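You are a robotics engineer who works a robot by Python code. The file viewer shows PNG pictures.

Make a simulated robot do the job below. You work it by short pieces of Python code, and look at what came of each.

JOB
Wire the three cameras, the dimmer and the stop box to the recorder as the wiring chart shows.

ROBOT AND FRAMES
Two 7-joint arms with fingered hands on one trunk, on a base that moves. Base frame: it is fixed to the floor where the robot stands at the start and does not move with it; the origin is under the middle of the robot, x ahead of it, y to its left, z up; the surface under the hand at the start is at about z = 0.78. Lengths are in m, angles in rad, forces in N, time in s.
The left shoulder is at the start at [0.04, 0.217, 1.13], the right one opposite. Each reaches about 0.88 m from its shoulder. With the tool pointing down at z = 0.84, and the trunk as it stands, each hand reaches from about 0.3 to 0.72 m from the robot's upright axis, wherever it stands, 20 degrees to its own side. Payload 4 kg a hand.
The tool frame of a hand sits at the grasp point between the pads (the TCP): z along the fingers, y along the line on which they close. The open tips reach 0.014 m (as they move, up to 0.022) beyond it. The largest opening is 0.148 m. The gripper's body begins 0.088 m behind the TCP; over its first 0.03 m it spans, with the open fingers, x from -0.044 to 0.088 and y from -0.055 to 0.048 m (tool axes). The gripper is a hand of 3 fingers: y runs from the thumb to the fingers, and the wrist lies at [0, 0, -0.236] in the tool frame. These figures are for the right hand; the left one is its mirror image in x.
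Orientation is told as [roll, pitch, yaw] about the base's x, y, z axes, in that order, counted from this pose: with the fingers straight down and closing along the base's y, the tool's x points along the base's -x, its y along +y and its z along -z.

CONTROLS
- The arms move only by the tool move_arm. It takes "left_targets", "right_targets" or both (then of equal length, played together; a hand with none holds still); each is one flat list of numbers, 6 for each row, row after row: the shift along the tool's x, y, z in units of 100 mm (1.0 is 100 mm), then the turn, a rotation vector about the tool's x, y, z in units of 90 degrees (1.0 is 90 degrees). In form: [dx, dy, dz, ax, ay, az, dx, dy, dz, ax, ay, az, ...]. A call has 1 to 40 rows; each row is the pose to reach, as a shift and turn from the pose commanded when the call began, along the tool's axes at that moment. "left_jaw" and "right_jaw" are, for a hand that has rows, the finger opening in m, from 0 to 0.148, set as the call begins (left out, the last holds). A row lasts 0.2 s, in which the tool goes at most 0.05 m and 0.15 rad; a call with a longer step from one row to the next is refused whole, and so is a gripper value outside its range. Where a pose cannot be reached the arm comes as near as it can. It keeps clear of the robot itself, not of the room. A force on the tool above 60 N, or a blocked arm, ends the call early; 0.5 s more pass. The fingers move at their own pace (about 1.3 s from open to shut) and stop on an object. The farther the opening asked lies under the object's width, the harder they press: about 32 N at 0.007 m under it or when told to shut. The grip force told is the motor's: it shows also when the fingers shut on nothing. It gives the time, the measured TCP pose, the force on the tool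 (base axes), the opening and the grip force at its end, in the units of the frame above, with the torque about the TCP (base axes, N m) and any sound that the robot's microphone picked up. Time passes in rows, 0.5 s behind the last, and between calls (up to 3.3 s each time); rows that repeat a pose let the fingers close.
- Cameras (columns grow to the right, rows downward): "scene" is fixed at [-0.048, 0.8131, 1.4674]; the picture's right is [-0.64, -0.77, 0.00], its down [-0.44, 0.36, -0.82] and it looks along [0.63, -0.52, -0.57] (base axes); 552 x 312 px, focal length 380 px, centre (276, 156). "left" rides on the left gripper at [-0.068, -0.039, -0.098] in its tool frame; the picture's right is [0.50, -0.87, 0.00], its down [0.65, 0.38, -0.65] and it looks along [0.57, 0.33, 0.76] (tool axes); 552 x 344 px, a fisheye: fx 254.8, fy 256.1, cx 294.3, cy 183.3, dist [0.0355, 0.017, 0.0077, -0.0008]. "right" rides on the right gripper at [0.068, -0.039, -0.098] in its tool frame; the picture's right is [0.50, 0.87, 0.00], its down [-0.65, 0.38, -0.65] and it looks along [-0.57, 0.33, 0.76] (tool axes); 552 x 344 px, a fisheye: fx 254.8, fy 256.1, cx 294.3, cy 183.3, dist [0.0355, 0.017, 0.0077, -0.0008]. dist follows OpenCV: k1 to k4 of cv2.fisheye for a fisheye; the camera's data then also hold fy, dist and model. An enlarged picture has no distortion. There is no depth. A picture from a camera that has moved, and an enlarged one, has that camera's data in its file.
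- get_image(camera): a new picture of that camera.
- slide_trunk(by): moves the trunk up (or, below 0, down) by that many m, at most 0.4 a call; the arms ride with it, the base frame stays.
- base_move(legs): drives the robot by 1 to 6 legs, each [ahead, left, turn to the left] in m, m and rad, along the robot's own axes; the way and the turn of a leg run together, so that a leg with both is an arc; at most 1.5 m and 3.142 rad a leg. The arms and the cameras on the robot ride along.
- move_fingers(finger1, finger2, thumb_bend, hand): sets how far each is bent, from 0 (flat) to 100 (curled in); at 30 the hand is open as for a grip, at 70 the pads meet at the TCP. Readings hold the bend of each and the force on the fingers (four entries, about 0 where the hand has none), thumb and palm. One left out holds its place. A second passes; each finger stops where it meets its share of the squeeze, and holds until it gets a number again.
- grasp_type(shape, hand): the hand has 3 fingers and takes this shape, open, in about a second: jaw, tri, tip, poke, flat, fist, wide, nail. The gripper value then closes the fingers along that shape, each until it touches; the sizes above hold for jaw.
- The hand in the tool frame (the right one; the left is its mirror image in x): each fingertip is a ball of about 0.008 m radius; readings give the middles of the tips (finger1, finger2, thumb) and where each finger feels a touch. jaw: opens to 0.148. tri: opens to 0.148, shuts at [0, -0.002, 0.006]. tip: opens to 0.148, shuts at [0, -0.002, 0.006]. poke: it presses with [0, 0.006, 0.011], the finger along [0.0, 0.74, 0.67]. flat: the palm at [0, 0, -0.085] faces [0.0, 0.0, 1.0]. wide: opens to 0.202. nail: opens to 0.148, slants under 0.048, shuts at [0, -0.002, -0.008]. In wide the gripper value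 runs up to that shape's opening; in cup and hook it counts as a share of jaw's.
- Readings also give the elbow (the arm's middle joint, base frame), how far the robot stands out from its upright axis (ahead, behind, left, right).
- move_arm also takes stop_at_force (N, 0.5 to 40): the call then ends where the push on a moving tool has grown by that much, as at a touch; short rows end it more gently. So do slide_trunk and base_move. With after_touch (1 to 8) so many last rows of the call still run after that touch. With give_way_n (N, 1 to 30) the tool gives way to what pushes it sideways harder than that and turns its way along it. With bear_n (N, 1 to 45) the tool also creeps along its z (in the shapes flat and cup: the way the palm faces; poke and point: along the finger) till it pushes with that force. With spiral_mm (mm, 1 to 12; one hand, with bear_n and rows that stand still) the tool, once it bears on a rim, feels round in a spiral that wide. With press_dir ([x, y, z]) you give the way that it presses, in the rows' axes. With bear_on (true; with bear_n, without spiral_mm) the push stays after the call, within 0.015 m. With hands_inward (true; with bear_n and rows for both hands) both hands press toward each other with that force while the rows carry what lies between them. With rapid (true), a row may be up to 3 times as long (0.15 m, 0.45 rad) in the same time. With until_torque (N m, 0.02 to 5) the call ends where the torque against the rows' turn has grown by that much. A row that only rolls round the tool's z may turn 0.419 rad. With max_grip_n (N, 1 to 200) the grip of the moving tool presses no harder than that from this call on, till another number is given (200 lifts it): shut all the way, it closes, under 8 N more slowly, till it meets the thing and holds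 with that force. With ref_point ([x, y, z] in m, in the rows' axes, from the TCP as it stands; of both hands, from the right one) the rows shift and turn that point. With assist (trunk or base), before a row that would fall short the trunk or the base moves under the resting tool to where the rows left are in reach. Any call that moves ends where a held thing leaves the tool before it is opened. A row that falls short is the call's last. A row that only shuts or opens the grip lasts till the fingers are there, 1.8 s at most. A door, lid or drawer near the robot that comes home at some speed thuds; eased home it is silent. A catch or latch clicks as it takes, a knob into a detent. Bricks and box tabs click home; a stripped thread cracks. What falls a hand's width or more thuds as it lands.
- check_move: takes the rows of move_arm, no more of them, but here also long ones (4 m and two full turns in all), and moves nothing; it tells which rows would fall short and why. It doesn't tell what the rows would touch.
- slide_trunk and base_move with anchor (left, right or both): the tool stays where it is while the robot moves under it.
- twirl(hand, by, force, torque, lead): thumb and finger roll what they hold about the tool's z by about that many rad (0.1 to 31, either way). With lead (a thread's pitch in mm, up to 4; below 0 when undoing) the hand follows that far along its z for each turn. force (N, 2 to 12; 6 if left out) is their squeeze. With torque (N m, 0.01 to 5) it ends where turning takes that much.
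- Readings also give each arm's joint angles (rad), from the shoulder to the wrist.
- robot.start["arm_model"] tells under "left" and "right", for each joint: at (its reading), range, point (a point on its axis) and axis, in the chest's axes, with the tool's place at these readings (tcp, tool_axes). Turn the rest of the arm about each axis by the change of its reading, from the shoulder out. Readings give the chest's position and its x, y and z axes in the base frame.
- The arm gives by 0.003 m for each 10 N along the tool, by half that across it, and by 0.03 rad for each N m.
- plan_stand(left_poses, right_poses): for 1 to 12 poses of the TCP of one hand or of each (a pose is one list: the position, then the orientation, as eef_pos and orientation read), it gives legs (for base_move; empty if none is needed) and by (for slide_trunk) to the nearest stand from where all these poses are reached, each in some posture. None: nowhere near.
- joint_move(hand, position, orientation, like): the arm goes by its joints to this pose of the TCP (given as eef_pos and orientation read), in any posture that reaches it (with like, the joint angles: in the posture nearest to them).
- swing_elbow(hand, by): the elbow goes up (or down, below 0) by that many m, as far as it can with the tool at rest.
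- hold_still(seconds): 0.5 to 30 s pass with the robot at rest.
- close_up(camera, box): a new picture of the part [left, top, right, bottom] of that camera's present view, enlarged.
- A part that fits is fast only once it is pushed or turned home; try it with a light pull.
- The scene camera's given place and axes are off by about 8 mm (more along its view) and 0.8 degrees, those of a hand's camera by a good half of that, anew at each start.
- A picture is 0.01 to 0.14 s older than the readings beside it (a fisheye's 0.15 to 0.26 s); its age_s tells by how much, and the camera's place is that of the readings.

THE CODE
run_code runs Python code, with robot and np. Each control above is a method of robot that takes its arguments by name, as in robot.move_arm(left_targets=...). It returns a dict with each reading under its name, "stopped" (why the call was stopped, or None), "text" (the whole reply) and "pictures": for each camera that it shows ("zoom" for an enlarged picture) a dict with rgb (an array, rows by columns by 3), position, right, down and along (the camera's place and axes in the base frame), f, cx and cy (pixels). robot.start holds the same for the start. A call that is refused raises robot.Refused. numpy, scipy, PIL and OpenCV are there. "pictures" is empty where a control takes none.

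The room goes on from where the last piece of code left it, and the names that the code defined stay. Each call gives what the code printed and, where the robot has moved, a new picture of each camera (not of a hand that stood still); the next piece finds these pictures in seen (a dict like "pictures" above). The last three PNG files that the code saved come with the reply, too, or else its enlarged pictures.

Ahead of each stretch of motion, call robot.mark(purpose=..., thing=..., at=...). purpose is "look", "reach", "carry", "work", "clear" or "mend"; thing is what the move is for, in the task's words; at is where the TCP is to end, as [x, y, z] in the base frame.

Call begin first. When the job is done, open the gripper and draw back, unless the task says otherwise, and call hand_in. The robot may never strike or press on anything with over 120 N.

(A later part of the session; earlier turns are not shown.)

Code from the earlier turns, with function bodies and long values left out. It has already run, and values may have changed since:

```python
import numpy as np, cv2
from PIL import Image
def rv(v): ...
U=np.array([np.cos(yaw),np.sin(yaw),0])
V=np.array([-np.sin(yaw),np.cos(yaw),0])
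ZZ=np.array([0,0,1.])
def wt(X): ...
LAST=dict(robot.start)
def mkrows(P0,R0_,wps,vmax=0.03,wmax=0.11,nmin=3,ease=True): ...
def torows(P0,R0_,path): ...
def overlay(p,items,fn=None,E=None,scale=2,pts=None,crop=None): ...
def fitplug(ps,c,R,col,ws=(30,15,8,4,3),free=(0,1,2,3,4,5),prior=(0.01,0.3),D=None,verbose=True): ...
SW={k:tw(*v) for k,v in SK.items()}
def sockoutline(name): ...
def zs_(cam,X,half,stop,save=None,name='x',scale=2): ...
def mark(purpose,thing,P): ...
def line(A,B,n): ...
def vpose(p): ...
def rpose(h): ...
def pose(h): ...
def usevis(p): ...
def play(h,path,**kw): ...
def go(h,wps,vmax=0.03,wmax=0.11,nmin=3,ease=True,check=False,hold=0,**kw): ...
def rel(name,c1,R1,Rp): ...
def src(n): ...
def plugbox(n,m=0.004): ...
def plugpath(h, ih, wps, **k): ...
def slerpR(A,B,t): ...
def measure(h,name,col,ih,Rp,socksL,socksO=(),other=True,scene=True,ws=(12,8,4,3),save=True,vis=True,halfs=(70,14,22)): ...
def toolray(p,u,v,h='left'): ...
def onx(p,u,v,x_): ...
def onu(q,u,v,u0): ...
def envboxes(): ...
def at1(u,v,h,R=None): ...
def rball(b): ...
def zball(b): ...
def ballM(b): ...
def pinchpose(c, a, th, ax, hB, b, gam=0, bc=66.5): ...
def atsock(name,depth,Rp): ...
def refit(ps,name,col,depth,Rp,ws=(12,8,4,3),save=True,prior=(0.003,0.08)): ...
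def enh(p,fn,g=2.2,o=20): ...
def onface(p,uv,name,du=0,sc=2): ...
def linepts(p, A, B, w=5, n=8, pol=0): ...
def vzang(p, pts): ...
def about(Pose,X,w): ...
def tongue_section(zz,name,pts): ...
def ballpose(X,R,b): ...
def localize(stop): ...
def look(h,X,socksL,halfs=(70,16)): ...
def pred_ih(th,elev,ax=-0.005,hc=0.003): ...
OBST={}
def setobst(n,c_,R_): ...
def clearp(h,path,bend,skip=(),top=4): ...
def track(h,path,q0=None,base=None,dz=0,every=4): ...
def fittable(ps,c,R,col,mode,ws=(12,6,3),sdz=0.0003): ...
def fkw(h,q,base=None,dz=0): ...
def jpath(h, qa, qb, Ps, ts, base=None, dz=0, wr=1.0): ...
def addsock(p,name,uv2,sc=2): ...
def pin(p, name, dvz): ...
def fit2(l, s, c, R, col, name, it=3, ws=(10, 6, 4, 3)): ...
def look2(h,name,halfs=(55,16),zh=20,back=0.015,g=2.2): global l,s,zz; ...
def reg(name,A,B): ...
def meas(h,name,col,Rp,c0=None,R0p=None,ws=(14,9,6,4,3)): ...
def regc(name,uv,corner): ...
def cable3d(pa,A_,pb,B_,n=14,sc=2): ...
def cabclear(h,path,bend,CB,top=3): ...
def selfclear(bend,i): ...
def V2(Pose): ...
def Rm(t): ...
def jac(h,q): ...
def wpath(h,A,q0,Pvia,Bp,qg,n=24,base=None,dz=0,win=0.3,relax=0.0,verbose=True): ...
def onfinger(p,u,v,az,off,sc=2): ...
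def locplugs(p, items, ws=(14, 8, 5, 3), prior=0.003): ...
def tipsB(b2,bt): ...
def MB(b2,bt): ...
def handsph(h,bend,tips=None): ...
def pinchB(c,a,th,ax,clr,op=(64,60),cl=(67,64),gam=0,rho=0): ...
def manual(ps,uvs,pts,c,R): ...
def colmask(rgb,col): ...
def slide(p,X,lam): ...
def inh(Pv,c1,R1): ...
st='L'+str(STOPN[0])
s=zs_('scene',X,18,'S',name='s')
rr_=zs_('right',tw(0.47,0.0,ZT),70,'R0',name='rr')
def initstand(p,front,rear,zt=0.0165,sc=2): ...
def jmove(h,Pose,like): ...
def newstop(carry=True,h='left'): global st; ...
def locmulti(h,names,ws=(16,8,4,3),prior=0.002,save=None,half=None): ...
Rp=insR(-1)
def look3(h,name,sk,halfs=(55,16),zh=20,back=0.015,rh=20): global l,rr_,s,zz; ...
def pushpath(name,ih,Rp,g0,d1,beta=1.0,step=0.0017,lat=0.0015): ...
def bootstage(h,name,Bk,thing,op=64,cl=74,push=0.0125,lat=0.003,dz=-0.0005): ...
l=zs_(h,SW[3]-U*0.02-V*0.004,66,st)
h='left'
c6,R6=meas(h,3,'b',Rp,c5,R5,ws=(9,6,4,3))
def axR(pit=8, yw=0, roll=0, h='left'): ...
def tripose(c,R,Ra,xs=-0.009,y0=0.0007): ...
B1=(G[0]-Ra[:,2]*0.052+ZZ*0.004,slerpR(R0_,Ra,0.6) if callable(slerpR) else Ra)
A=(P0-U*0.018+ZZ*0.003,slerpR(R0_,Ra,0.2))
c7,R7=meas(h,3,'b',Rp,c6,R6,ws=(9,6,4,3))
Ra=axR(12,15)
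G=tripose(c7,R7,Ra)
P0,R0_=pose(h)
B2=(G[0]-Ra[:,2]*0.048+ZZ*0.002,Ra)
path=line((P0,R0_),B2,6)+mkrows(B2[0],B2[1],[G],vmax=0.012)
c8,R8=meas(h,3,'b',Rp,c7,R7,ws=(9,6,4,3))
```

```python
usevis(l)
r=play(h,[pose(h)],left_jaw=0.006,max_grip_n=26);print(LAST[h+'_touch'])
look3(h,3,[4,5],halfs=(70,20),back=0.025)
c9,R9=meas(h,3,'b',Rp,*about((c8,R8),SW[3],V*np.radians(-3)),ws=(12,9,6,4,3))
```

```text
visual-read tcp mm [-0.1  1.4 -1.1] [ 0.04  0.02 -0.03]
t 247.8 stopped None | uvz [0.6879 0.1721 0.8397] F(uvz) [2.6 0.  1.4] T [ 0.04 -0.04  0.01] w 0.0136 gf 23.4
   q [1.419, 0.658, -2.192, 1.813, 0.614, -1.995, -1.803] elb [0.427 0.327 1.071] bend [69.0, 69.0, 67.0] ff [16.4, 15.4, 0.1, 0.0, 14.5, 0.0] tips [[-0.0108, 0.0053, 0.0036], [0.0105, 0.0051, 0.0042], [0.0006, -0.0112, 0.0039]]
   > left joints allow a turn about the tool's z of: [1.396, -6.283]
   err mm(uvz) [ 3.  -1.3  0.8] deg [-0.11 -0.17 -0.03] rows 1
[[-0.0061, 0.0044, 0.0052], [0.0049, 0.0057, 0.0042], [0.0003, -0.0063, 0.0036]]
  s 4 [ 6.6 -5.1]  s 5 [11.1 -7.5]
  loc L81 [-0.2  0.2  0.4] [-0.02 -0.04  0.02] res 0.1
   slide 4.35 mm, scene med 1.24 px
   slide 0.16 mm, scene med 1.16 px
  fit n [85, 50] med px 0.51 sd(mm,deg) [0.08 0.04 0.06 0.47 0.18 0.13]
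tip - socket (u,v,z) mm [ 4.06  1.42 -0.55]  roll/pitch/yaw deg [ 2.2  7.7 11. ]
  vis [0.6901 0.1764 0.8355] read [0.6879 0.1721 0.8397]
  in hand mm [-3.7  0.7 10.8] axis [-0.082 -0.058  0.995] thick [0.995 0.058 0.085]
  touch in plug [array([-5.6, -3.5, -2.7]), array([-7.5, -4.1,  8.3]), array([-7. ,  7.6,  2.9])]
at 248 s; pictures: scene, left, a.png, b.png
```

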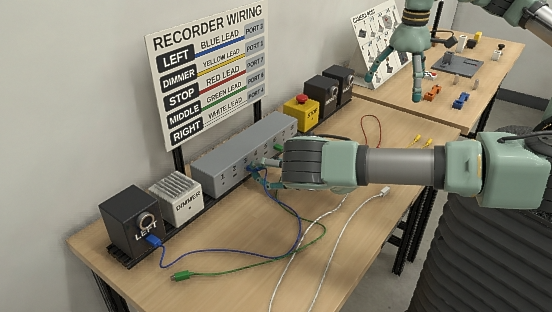

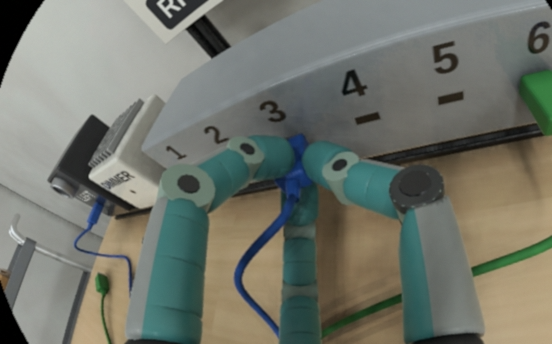

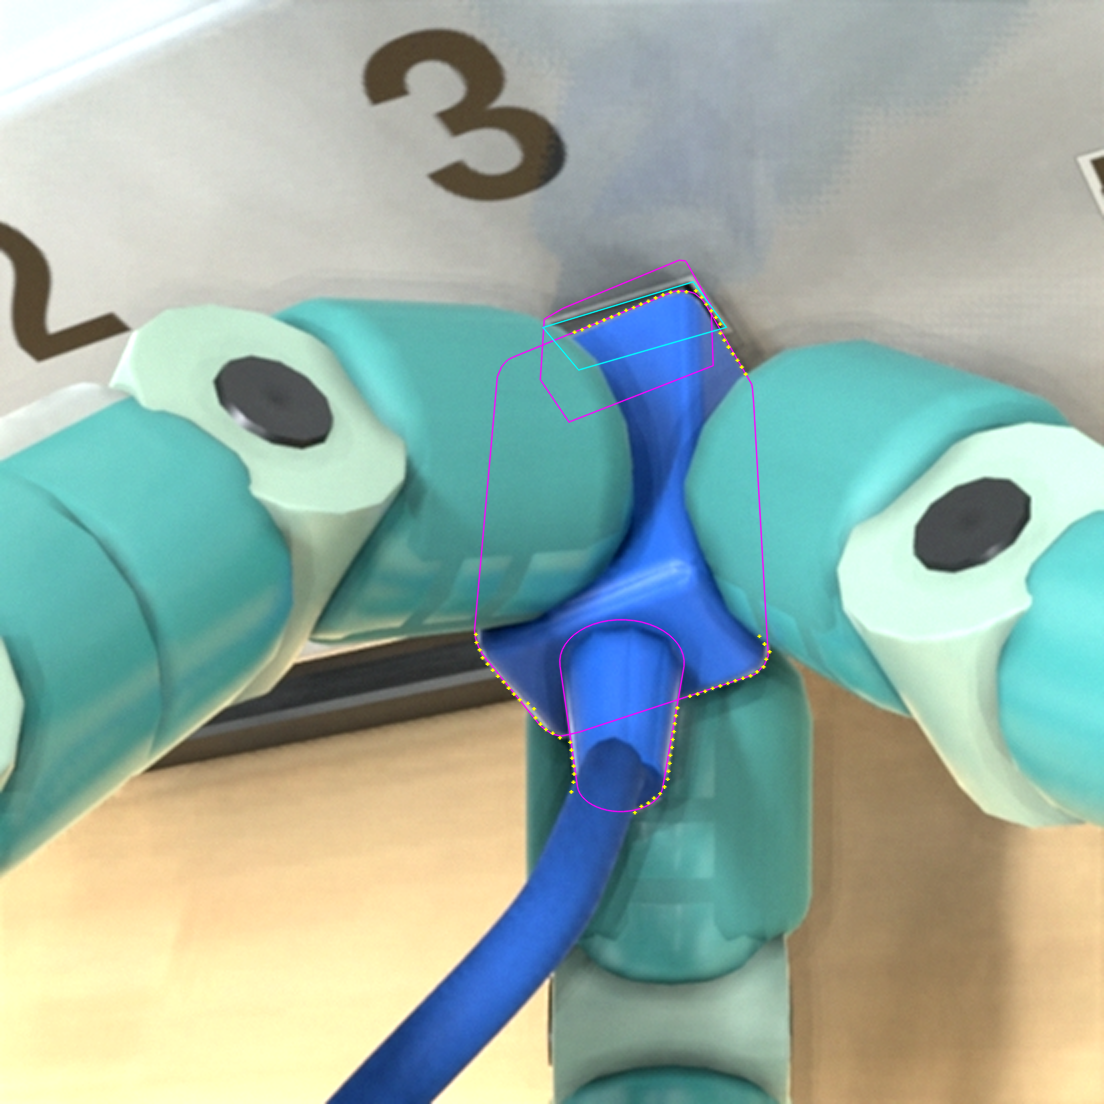

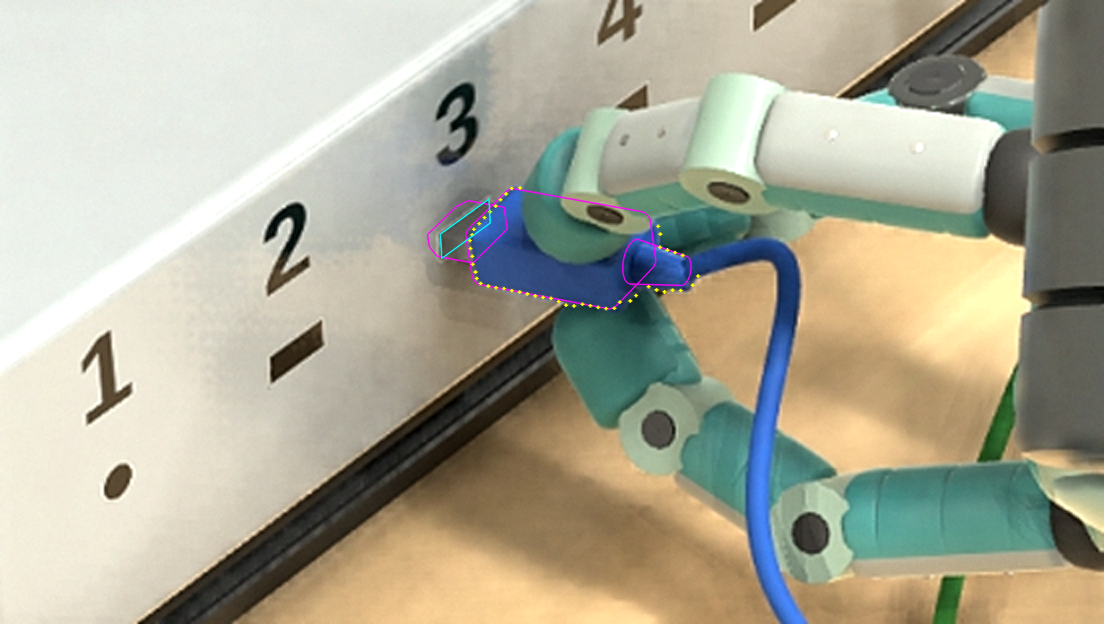

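```python
localize(st);usevis(l)
P0,R0_=pose(h);print(wt(P0))
gc=np.array([-0.0006,0.0016,0.004])
Xg=P0+R0_@gc;print('grip centre - socket',wt(Xg-SW[3])*1000)
Rt=axR(6,4)
d0=(SW[3]-Xg)@U
def onaxis(name,dist,Rt,gc,off=(0,0)): return SW[name]-U*dist+V*off[0]+ZZ*off[1]-Rt@gc,Rt
A=onaxis(3,d0-0.0015,Rt,gc);B=onaxis(3,d0-0.0115,Rt,gc)
path=line((P0,R0_),A,4)+line(A,B,5)
print(wt(A[0]),wt(B[0]));print(robot.check_move(left_targets=torows(P0,R0_,path))['text'])
clearp(h,path,[68,68,67],skip=('b2',))
```

```text
loc L81 [-0.2  0.2  0.4] [-0.02 -0.04  0.02] res 0.1
  visual-read tcp mm [-0.7  2.4 -1.4] [ 0.17  0.05 -0.01]
[0.6872 0.1745 0.8383]
grip centre - socket [-29.6105  -6.1906   3.751 ]
[0.6882 0.1813 0.8341] [0.6982 0.1813 0.8341]
every row is in reach
left fingertips at the last pose, as now bent (base frame): [[0.64, 0.345, 0.847], [0.638, 0.344, 0.825], [0.644, 0.329, 0.836]]
   plugs mm: [('in6', 59.8, 'thpip', 0), ('w1', 77.9, 'wrist', 0), ('w2', 104.7, 'wrist', 0), ('r1', 238.2, 'wrist', 0)]
   clearance mm: [('rec', np.float64(5.2), 'thtip', 8), ('table', np.float64(10.2), 'f2pip', 3), ('rail', np.float64(20.7), 'f2tip', 8)]
at 248 s; pictures: scene
```

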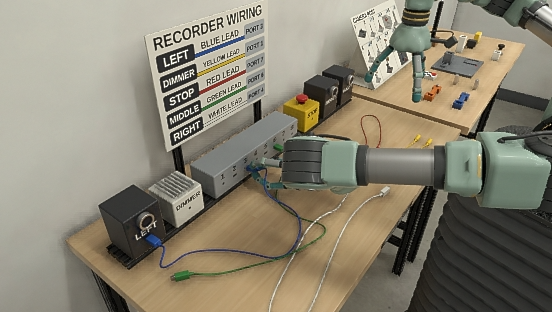

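```python
mark('work','blue plug into port 3',B[0])
r=play(h,path);print(LAST[h+'_touch'])
```

```text
t 249.9 stopped None | uvz [0.6891 0.1797 0.8373] F(uvz) [-14.2  -2.2   3.1] T [ 0.02 -0.06  0.06] w 0.0133 gf 26.2
   q [1.321, 0.766, -2.161, 1.787, 0.19, -1.785, -1.915] elb [0.403 0.37  1.047] bend [69.0, 69.0, 68.0] ff [26.4, 25.0, 0.0, 0.1, 19.1, 0.0] tips [[-0.0108, 0.0053, 0.0036], [0.0105, 0.0051, 0.0042], [-0.0008, -0.008, 0.0031]]
   > left joints allow a turn about the tool's z of: [1.396, -6.283]
   err mm(uvz) [-9.9  0.7  1.8] deg [ 0.06 -0.01  0.04] rows 9
[[-0.006, 0.0068, 0.0055], [0.006, 0.005, 0.004], [-0.0002, -0.0026, 0.0027]]
at 250 s; pictures: scene, left
```

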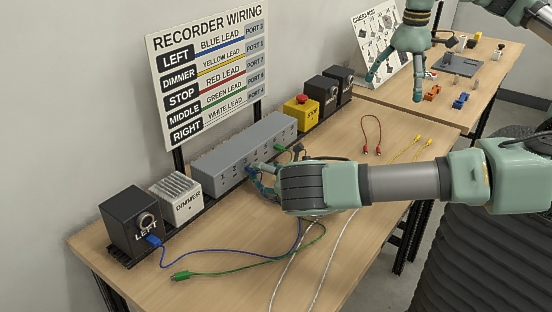

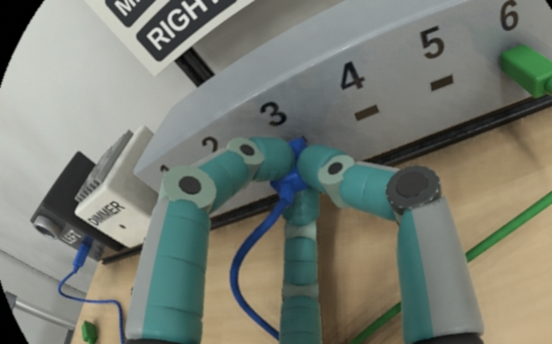

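```python
Pcmd=B
look3(h,3,[4,5],halfs=(70,20),back=0.02)
c_,R_=atsock(3,0.005,Rp)
c10,R10,Es=fitplug([l,s],c_,R_,'b',ws=(14,9,6,4,3),prior=(0.004,0.15));rel(3,c10,R10,Rp)
overlay(enh(l,None,1.8,5),[(c10,R10,'b')],'a',Es[0],pts=[sockoutline(3)]);overlay(enh(s,None,1.8,5),[(c10,R10,'b')],'b',Es[1],pts=[sockoutline(3)])
print(wt(vpose(l)[0]))
Image.fromarray(cv2.resize(enh(rr_,None,1.8,5)['rgb'],None,fx=2,fy=2)).save('c.png')
```

```text
s 4 [10.  -9.7]  s 5 [ 10.1 -11.2]
  loc L82 [-0.5  0.5 -0.1] [-0.03 -0.05  0.03] res 0.2
  fit n [80, 48] med px 0.43 sd(mm,deg) [0.07 0.05 0.07 0.5  0.18 0.18]
tip - socket (u,v,z) mm [ 5.05 -0.61  0.53]  roll/pitch/yaw deg [-1.7  1.2 -5.7]
[0.6888 0.1805 0.8358]
at 250 s; pictures: a.png, b.png, c.png
```

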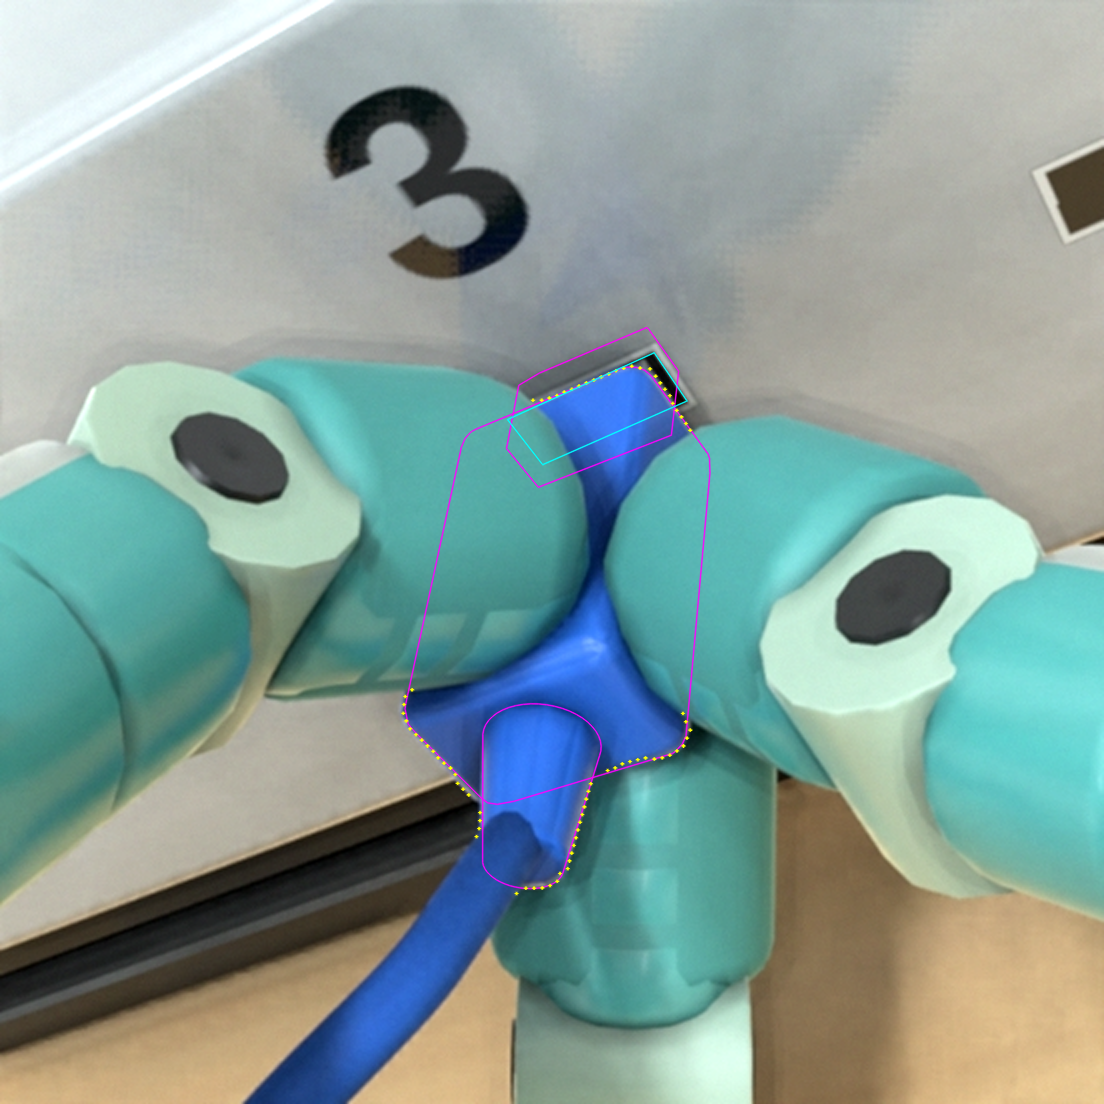

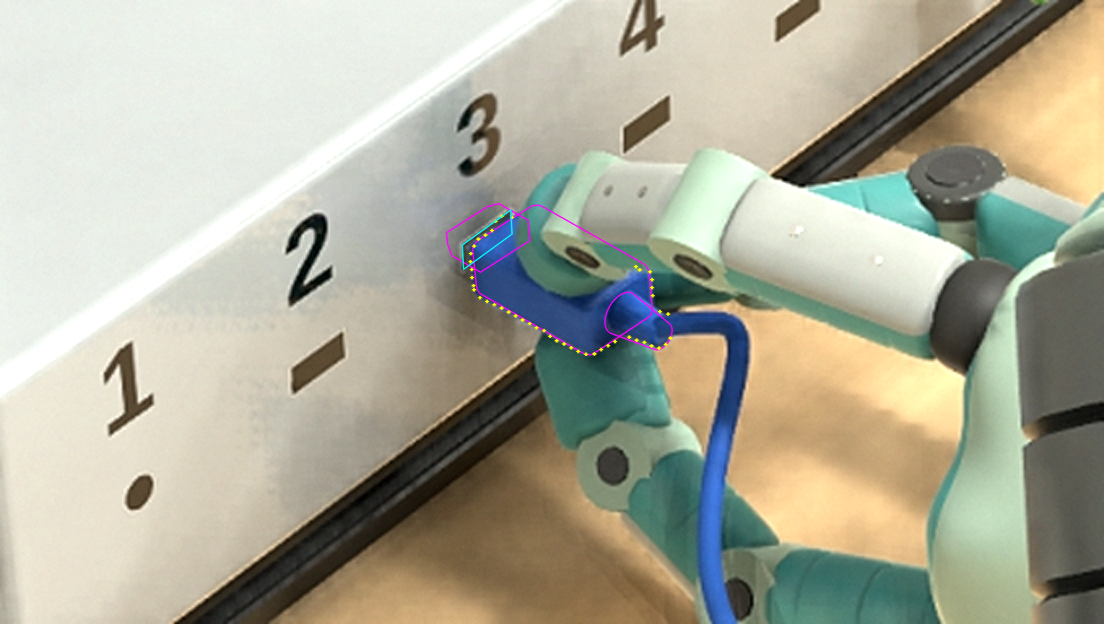

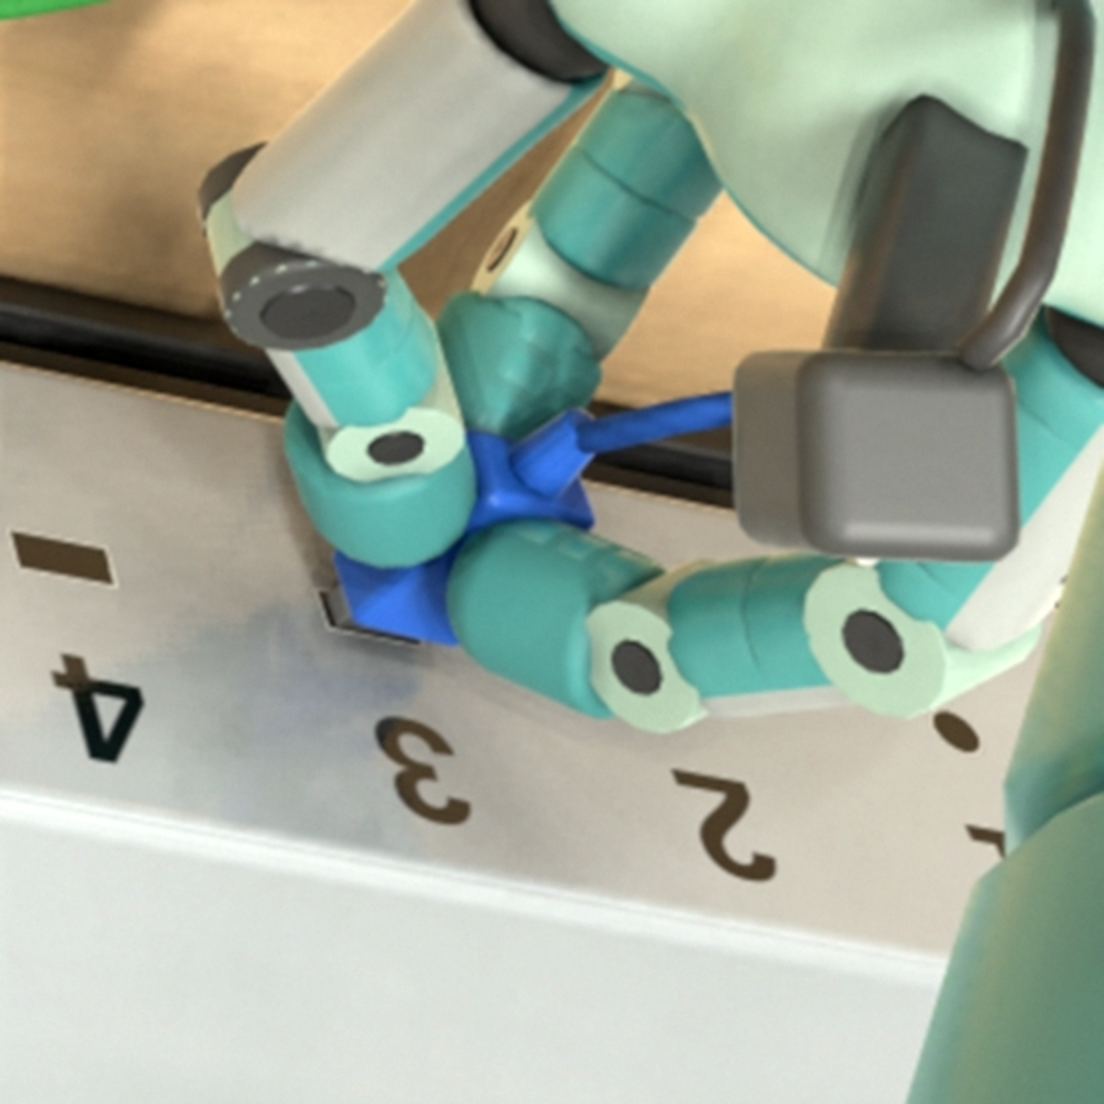

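```python
P0,R0_=pose(h);print(wt(P0))
A=(P0-V*0.0026+U*0.0005-ZZ*0.0004,R0_);B=(A[0]+U*0.009,R0_)
mark('work','blue plug into port 3',rpose(h)[0]+U*0.005)
r=play(h,[A,A]+line(A,B,4));print(LAST[h+'_touch'])
```

```text
[0.6982 0.1813 0.8341]
t 251.7 stopped None | uvz [0.6999 0.1742 0.8362] F(uvz) [-16.6  -5.2   1.6] T [-0.   -0.09  0.11] w 0.0148 gf 26.5
   q [1.326, 0.744, -2.159, 1.749, 0.188, -1.752, -1.922] elb [0.409 0.359 1.047] bend [70.0, 70.0, 68.0] ff [22.7, 21.5, 0.0, 0.0, 21.9, 0.0] tips [[-0.0104, 0.0021, 0.0034], [0.0111, 0.0014, 0.0028], [-0.0002, -0.0037, -0.0007]]
   > left joints allow a turn about the tool's z of: [1.396, -6.283]
   > heard: snap
   err mm(uvz) [ 1.3 -2.9 -0.7] deg [0.17 0.   0.02] rows 6
[[-0.0053, 0.0018, 0.0058], [0.0063, 0.0014, 0.0031], [-0.0002, 0.001, -0.0005]]
at 252 s; pictures: scene, left
```

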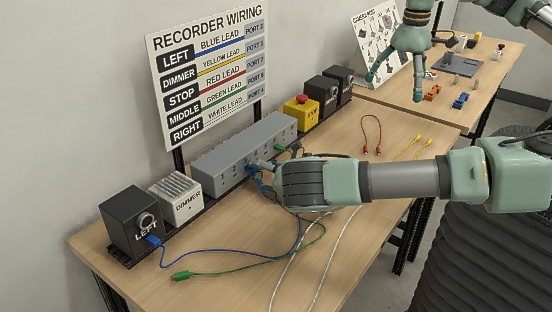

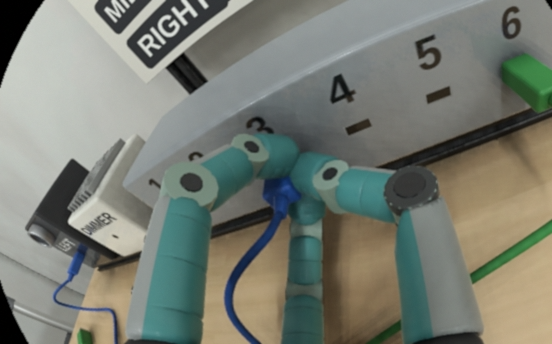

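```python
P0,R0_=pose(h)
B=(P0-U*0.0095+V*0.002,R0_)
mark('work','light pull on blue plug in port 3',rpose(h)[0]-U*0.002)
r=play(h,line((P0,R0_),B,3)+[B]);print(LAST[h+'_touch'])
look3(h,3,[4,5],halfs=(70,20),back=0.02)
c_,R_=atsock(3,0.009,Rp)
overlay(enh(l,None,1.8,5),[(c_,R_,'b')],'a',pts=[sockoutline(3)]);overlay(enh(s,None,1.8,5),[(c_,R_,'b')],'b',pts=[sockoutline(3)])
```

```text
t 252.7 stopped None | uvz [0.6962 0.1773 0.8353] F(uvz) [-0.9 -5.5  0.6] T [-0.02 -0.07 -0.02] w 0.0141 gf 26.0
   q [1.319, 0.757, -2.155, 1.77, 0.182, -1.772, -1.916] elb [0.407 0.364 1.047] bend [70.0, 70.0, 68.0] ff [20.2, 19.4, 0.1, 0.0, 19.7, 0.0] tips [[-0.0108, 0.0004, 0.003], [0.0106, -0.0005, 0.0028], [0.0002, -0.0038, -0.0001]]
   > left joints allow a turn about the tool's z of: [1.396, -6.283]
   err mm(uvz) [ 5.8  1.  -0.9] deg [ 0.12 -0.17 -0.07] rows 4
[[-0.0056, 0.0003, 0.0048], [0.0061, -0.0001, 0.003], [-0.0005, 0.0012, 0.0006]]
  s 4 [-7.7  0.6]  s 5 [-11.4   0. ]
  loc L83 [ 0.3  0.  -0.2] [0.02 0.03 0.07] res 0.2
at 253 s; pictures: scene, left, a.png, b.png
```

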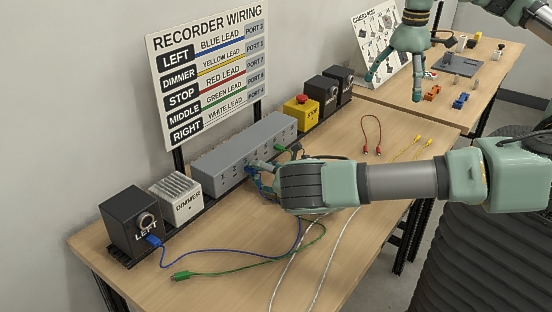

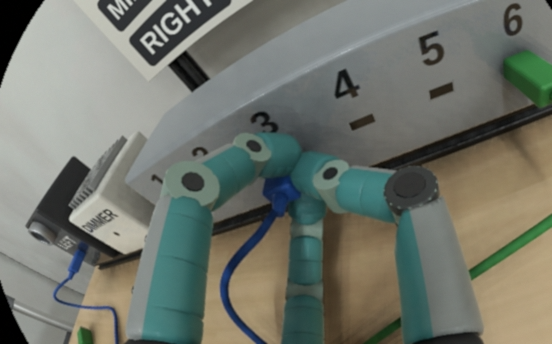

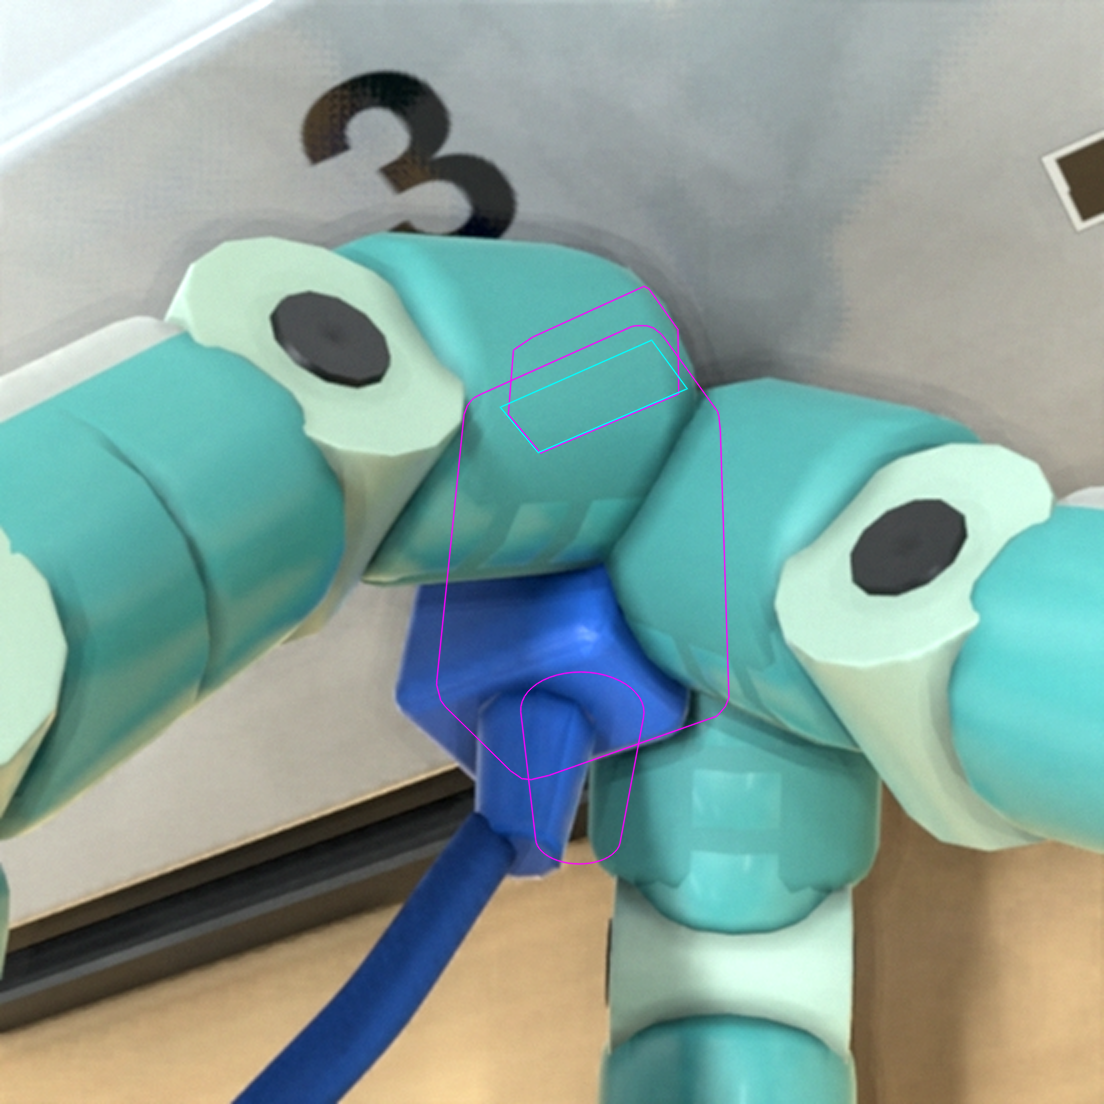

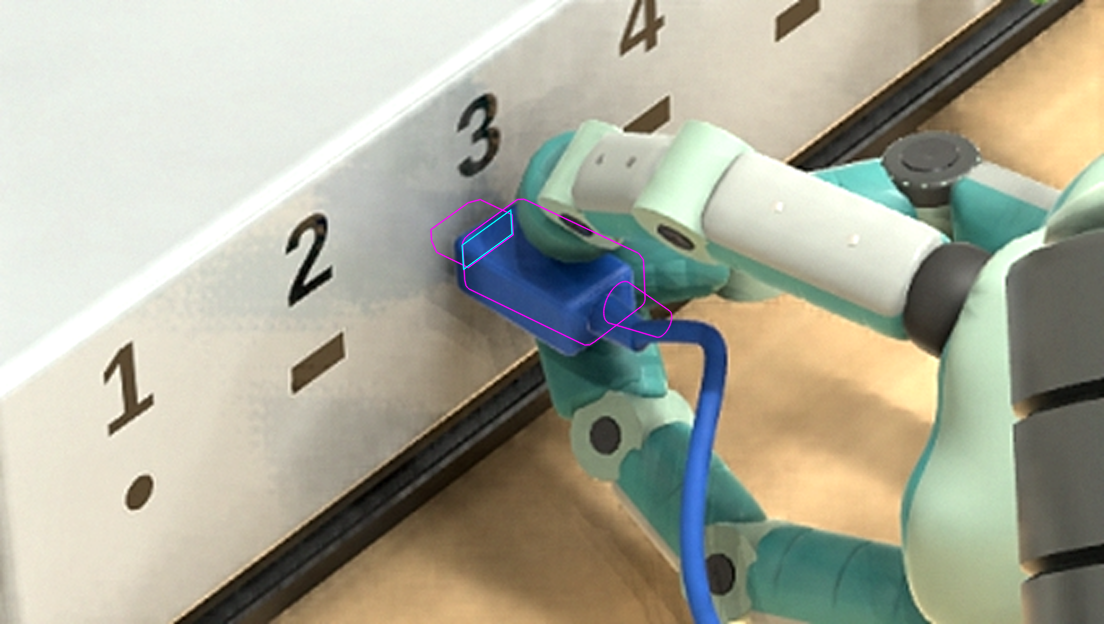

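```python
P0,R0_=pose(h)
A=(P0+V*0.002,R0_)
B1=(P0-U*0.03+V*0.003+ZZ*0.006,R0_);B2=(P0-U*0.075-V*0.02+ZZ*0.06,rv(V*np.radians(12))@rv(ZZ*np.radians(4))@R0_)
path=[(P0+V*0.001,R0_),A,A]+mkrows(A[0],A[1],[B1,B2],vmax=0.022)
print(robot.check_move(left_targets=torows(P0,R0_,path))['text'])
setobst('in3',*atsock(3,0.0094,Rp));OBST.pop('b2',None)
clearp(h,path[2:],[61,61,61])
mark('clear','blue plug in port 3',B2[0])
r=play(h,path,left_jaw=0.033,max_grip_n=200)
look3(h,3,[4,5],halfs=(45,18),back=0.02)
c_,R_=atsock(3,0.009,Rp)
c11,R11,Es=fitplug([l,s],c_,R_,'b',ws=(14,9,6,4,3),prior=(0.004,0.15));rel(3,c11,R11,Rp)
overlay(enh(l,None,1.8,5),[(c11,R11,'b')],'a',Es[0],pts=[sockoutline(3)]);overlay(enh(s,None,1.8,5),[(c11,R11,'b')],'b',Es[1],pts=[sockoutline(3)])
```

```text
every row is in reach
left fingertips at the last pose, as now bent (base frame): [[0.574, 0.303, 0.905], [0.568, 0.301, 0.884], [0.57, 0.297, 0.896]]
   plugs mm: [('in3', 6.5, 'f1ball', 0), ('in6', 63.8, 'thpip', 0), ('w1', 96.4, 'wrist', 0), ('w2', 120.0, 'wrist', 3)]
   clearance mm: [('table', np.float64(4.7), 'f2pip', 0), ('rec', np.float64(4.8), 'thtip', 0), ('rail', np.float64(17.1), 'f2tip', 0)]
t 255.1 stopped None | uvz [0.6218 0.1585 0.8952] F(uvz) [-0.5  0.3  0.1] T [ 0.03 -0.02 -0.01] w 0.0338 gf 0.0
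   q [1.361, 0.84, -1.918, 2.196, 0.677, -2.119, -2.063] elb [0.399 0.386 1.066] bend [61.0, 61.0, 61.0] ff [0.1, 0.0, 0.0, 0.1, 0.0, 0.0] tips [[-0.0216, 0.0121, 0.0059], [0.0206, 0.012, 0.0056], [0.0004, -0.0241, 0.0054]]
   > left joints allow a turn about the tool's z of: [1.396, -5.934]
   err mm(uvz) [ 0.6  1.2 -0.1] deg [-0.25  0.2  -0.13] rows 9
  s 4 [ -0.3 -11.5]  s 5 [  0.1 -14. ]
  loc L84 [0.1 0.7 0.2] [-0.09 -0.02  0.1 ] res 0.2
  fit n [161, 71] med px 0.40 sd(mm,deg) [0.05 0.03 0.04 0.47 0.14 0.1 ]
tip - socket (u,v,z) mm [ 8.1  -0.11  0.11]  roll/pitch/yaw deg [-1.3 -0.4 -5.3]
at 255 s; pictures: scene, left, a.png, b.png
```

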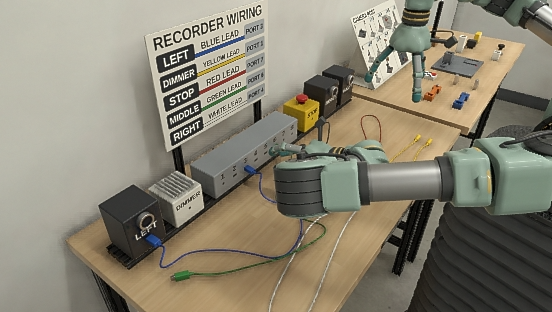

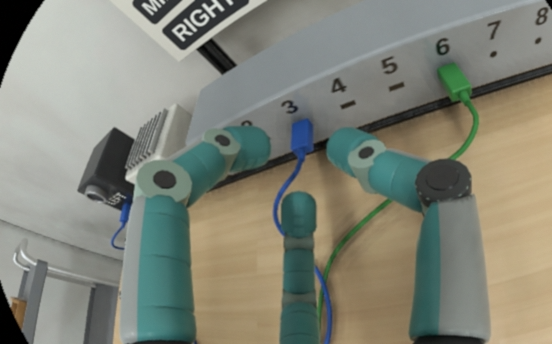

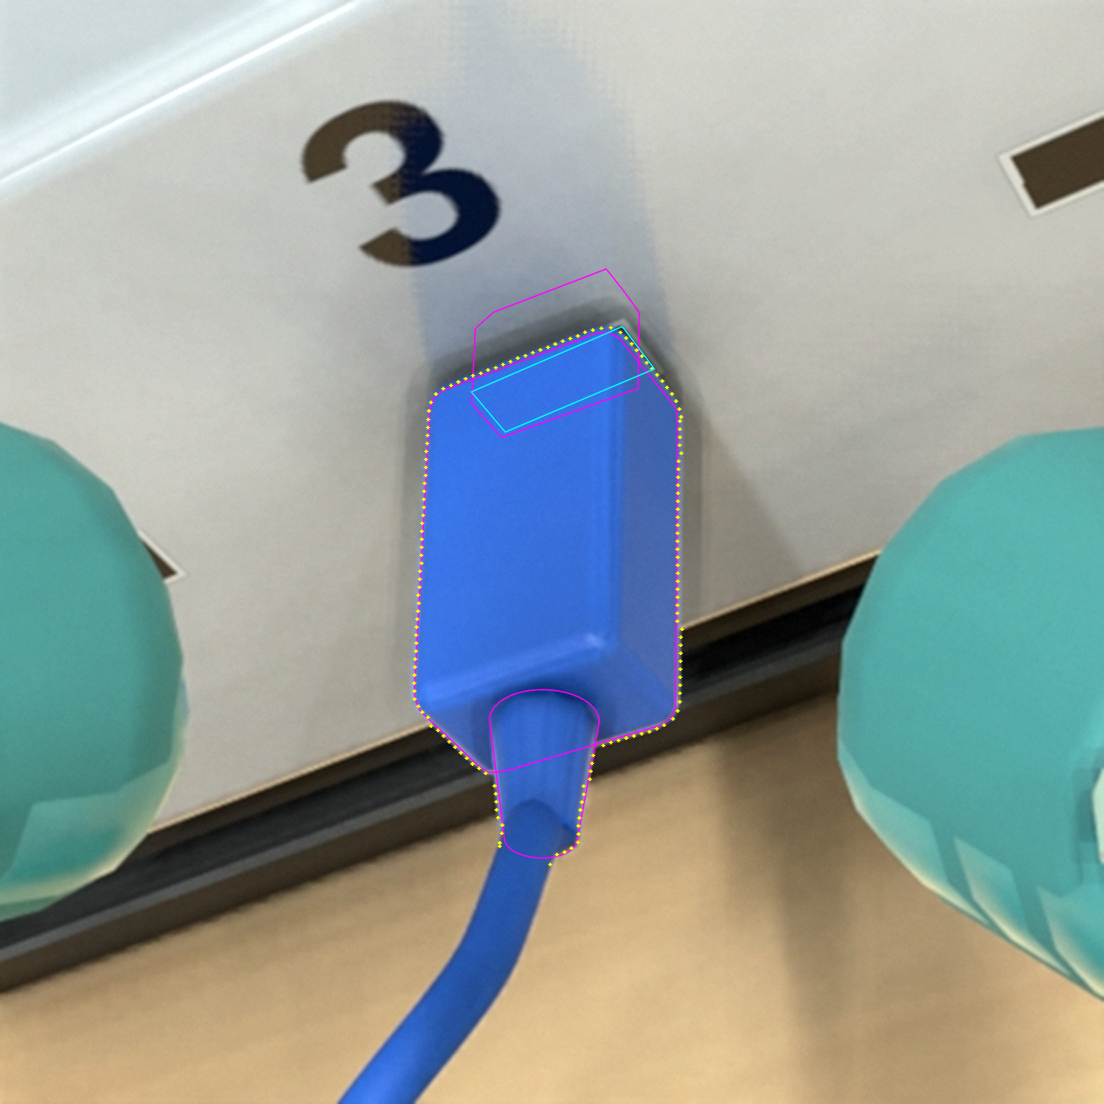

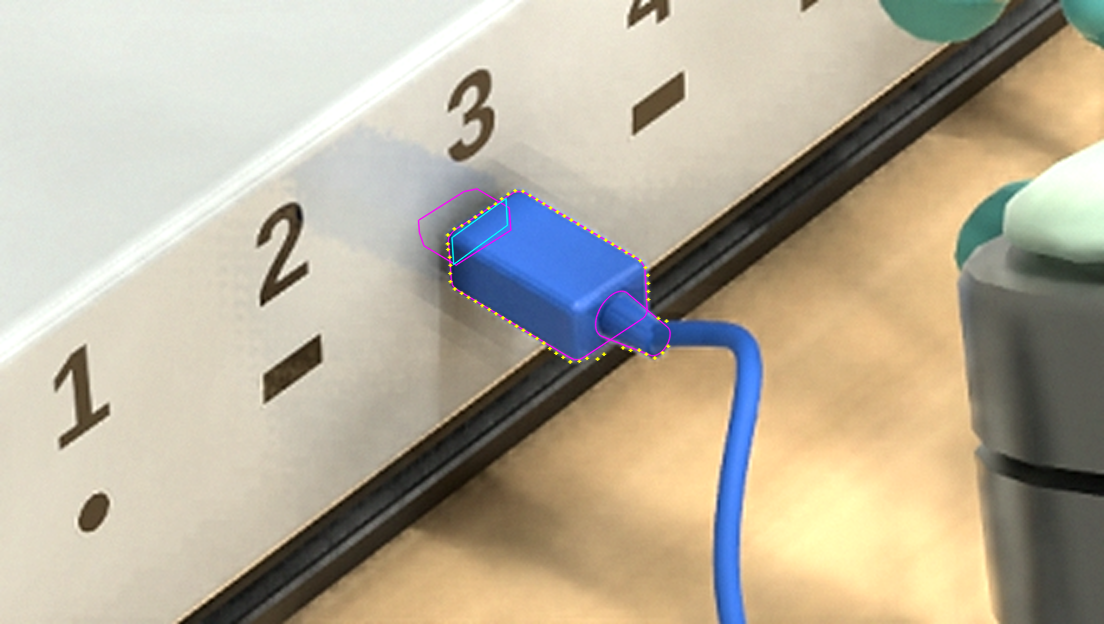

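```python
def chk(name,col,cams,fn=None,half=45,hs=14):
    X=SW[name]-U*0.018;ps=[]
    for k in cams: ps.append(zs_(k,X,hs if k=='scene' else half,st if k==h else 'R0b',name='k'+k))
    c_,R_=atsock(name,0.009,Rp)
    c,R,Es=fitplug(ps,c_,R_,col,ws=(12,9,6,4,3),prior=(0.004,0.15));rel(name,c,R,Rp)
    if fn:
        ims=[overlay(enh(p,None,1.8,5),[(c,R,col)],None,E,pts=[sockoutline(name)]) for p,E in zip(ps,Es)]
        H=600;ims=[cv2.resize(i,(int(i.shape[1]*H/i.shape[0]),H)) for i in ims];Image.fromarray(np.hstack(ims)).save(fn+'.png')
    return c,R
chk(6,'g',['left'],'a');chk('LEFT','b',['scene'],'b');chk(3,'b',['scene','left'],'c')
```

```text
fit n [139] med px 0.14 sd(mm,deg) [0.52 0.22 0.59 0.55 0.53 0.28]
tip - socket (u,v,z) mm [8.53 0.86 0.98]  roll/pitch/yaw deg [-1.3 -1.   1.5]
  fit n [121] med px 0.25 sd(mm,deg) [1.99 1.11 2.37 0.67 0.74 0.28]
tip - socket (u,v,z) mm [0.4  4.89 9.84]  roll/pitch/yaw deg [-2.2 -1.1  3.1]
  fit n [92, 161] med px 0.46 sd(mm,deg) [0.04 0.02 0.03 0.36 0.15 0.09]
tip - socket (u,v,z) mm [ 8.12 -0.14  0.04]  roll/pitch/yaw deg [-3.9 -0.1 -5.3]
at 255 s; pictures: a.png, b.png, c.png
```

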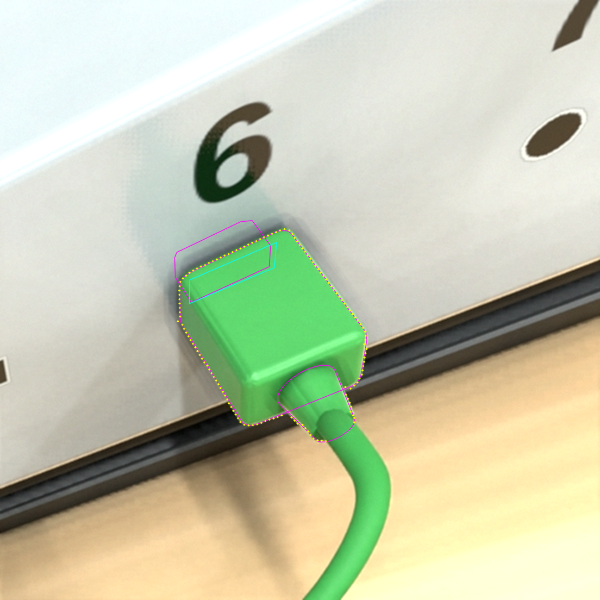

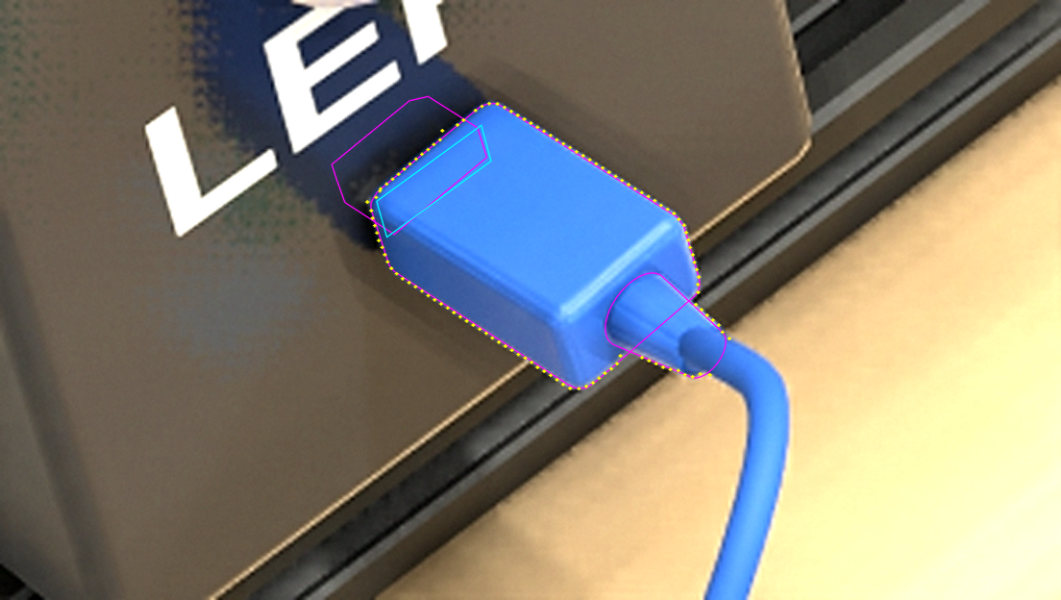

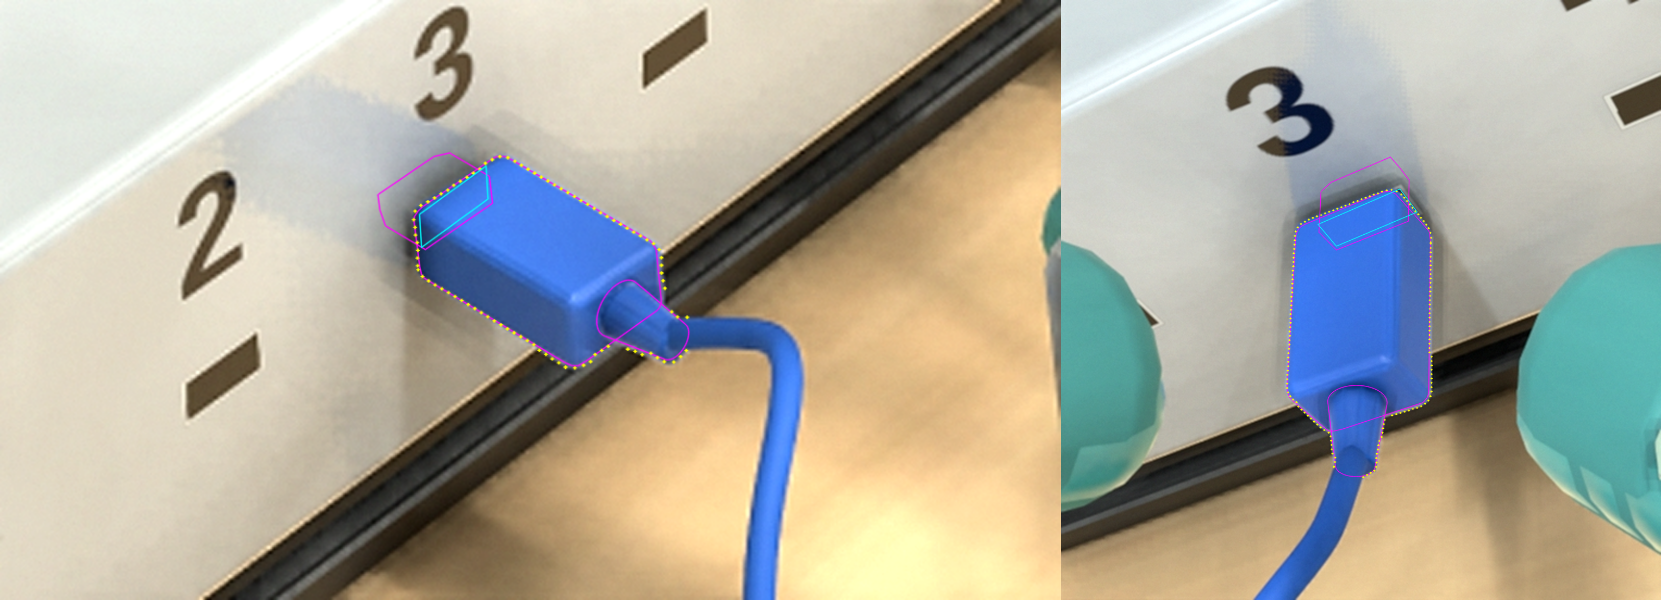

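```python
usevis(l)
def cagepose(c,R,Ra,zf=0.0128):
    # TCP on the plug's axis with its rear face at tool z=zf
    X=c-R[:,0]*(0.0147+zf-0.005);return X-Ra[:,2]*0.005,Ra
Ra=axR(7,0)
G=cagepose(c11,R11,Ra);P0,R0_=pose(h)
A=(G[0]-Ra[:,2]*0.022+ZZ*0.003,Ra)
path=go(h,[A,G],vmax=0.02,wmax=0.07,check=True);track(h,path)
clearp(h,path,[63,63,63]);print(wt(G[0]))
```

```text
visual-read tcp mm [ 1.4  0.7 -0.8] [ 0.02 -0.02 -0.  ]
6 rows: every row is in reach
left fingertips at the last pose, as now bent (base frame): [[0.62, 0.354, 0.856], [0.615, 0.353, 0.815], [0.626, 0.319, 0.835]]
    3 [ 1.31  0.86 -2.17  1.93  0.1  -1.78 -1.95] elb [0.39 0.4  1.05] m 0.39 dq 0.08
    5 [ 1.33  0.83 -2.19  1.84  0.09 -1.7  -1.94] elb [0.39 0.39 1.05] m 0.38 dq 0.03
   plugs mm: [('in3', 3.4, 'thball', 5), ('in6', 81.7, 'thpip', 5), ('w1', 119.2, 'wrist', 5), ('w2', 135.7, 'wrist', 2)]
   clearance mm: [('table', np.float64(7.8), 'f2pip', 5), ('rec', np.float64(25.3), 'f1tip', 5), ('rail', np.float64(37.6), 'f2tip', 5)]
[0.677  0.1874 0.8346]
at 255 s; pictures: scene
```

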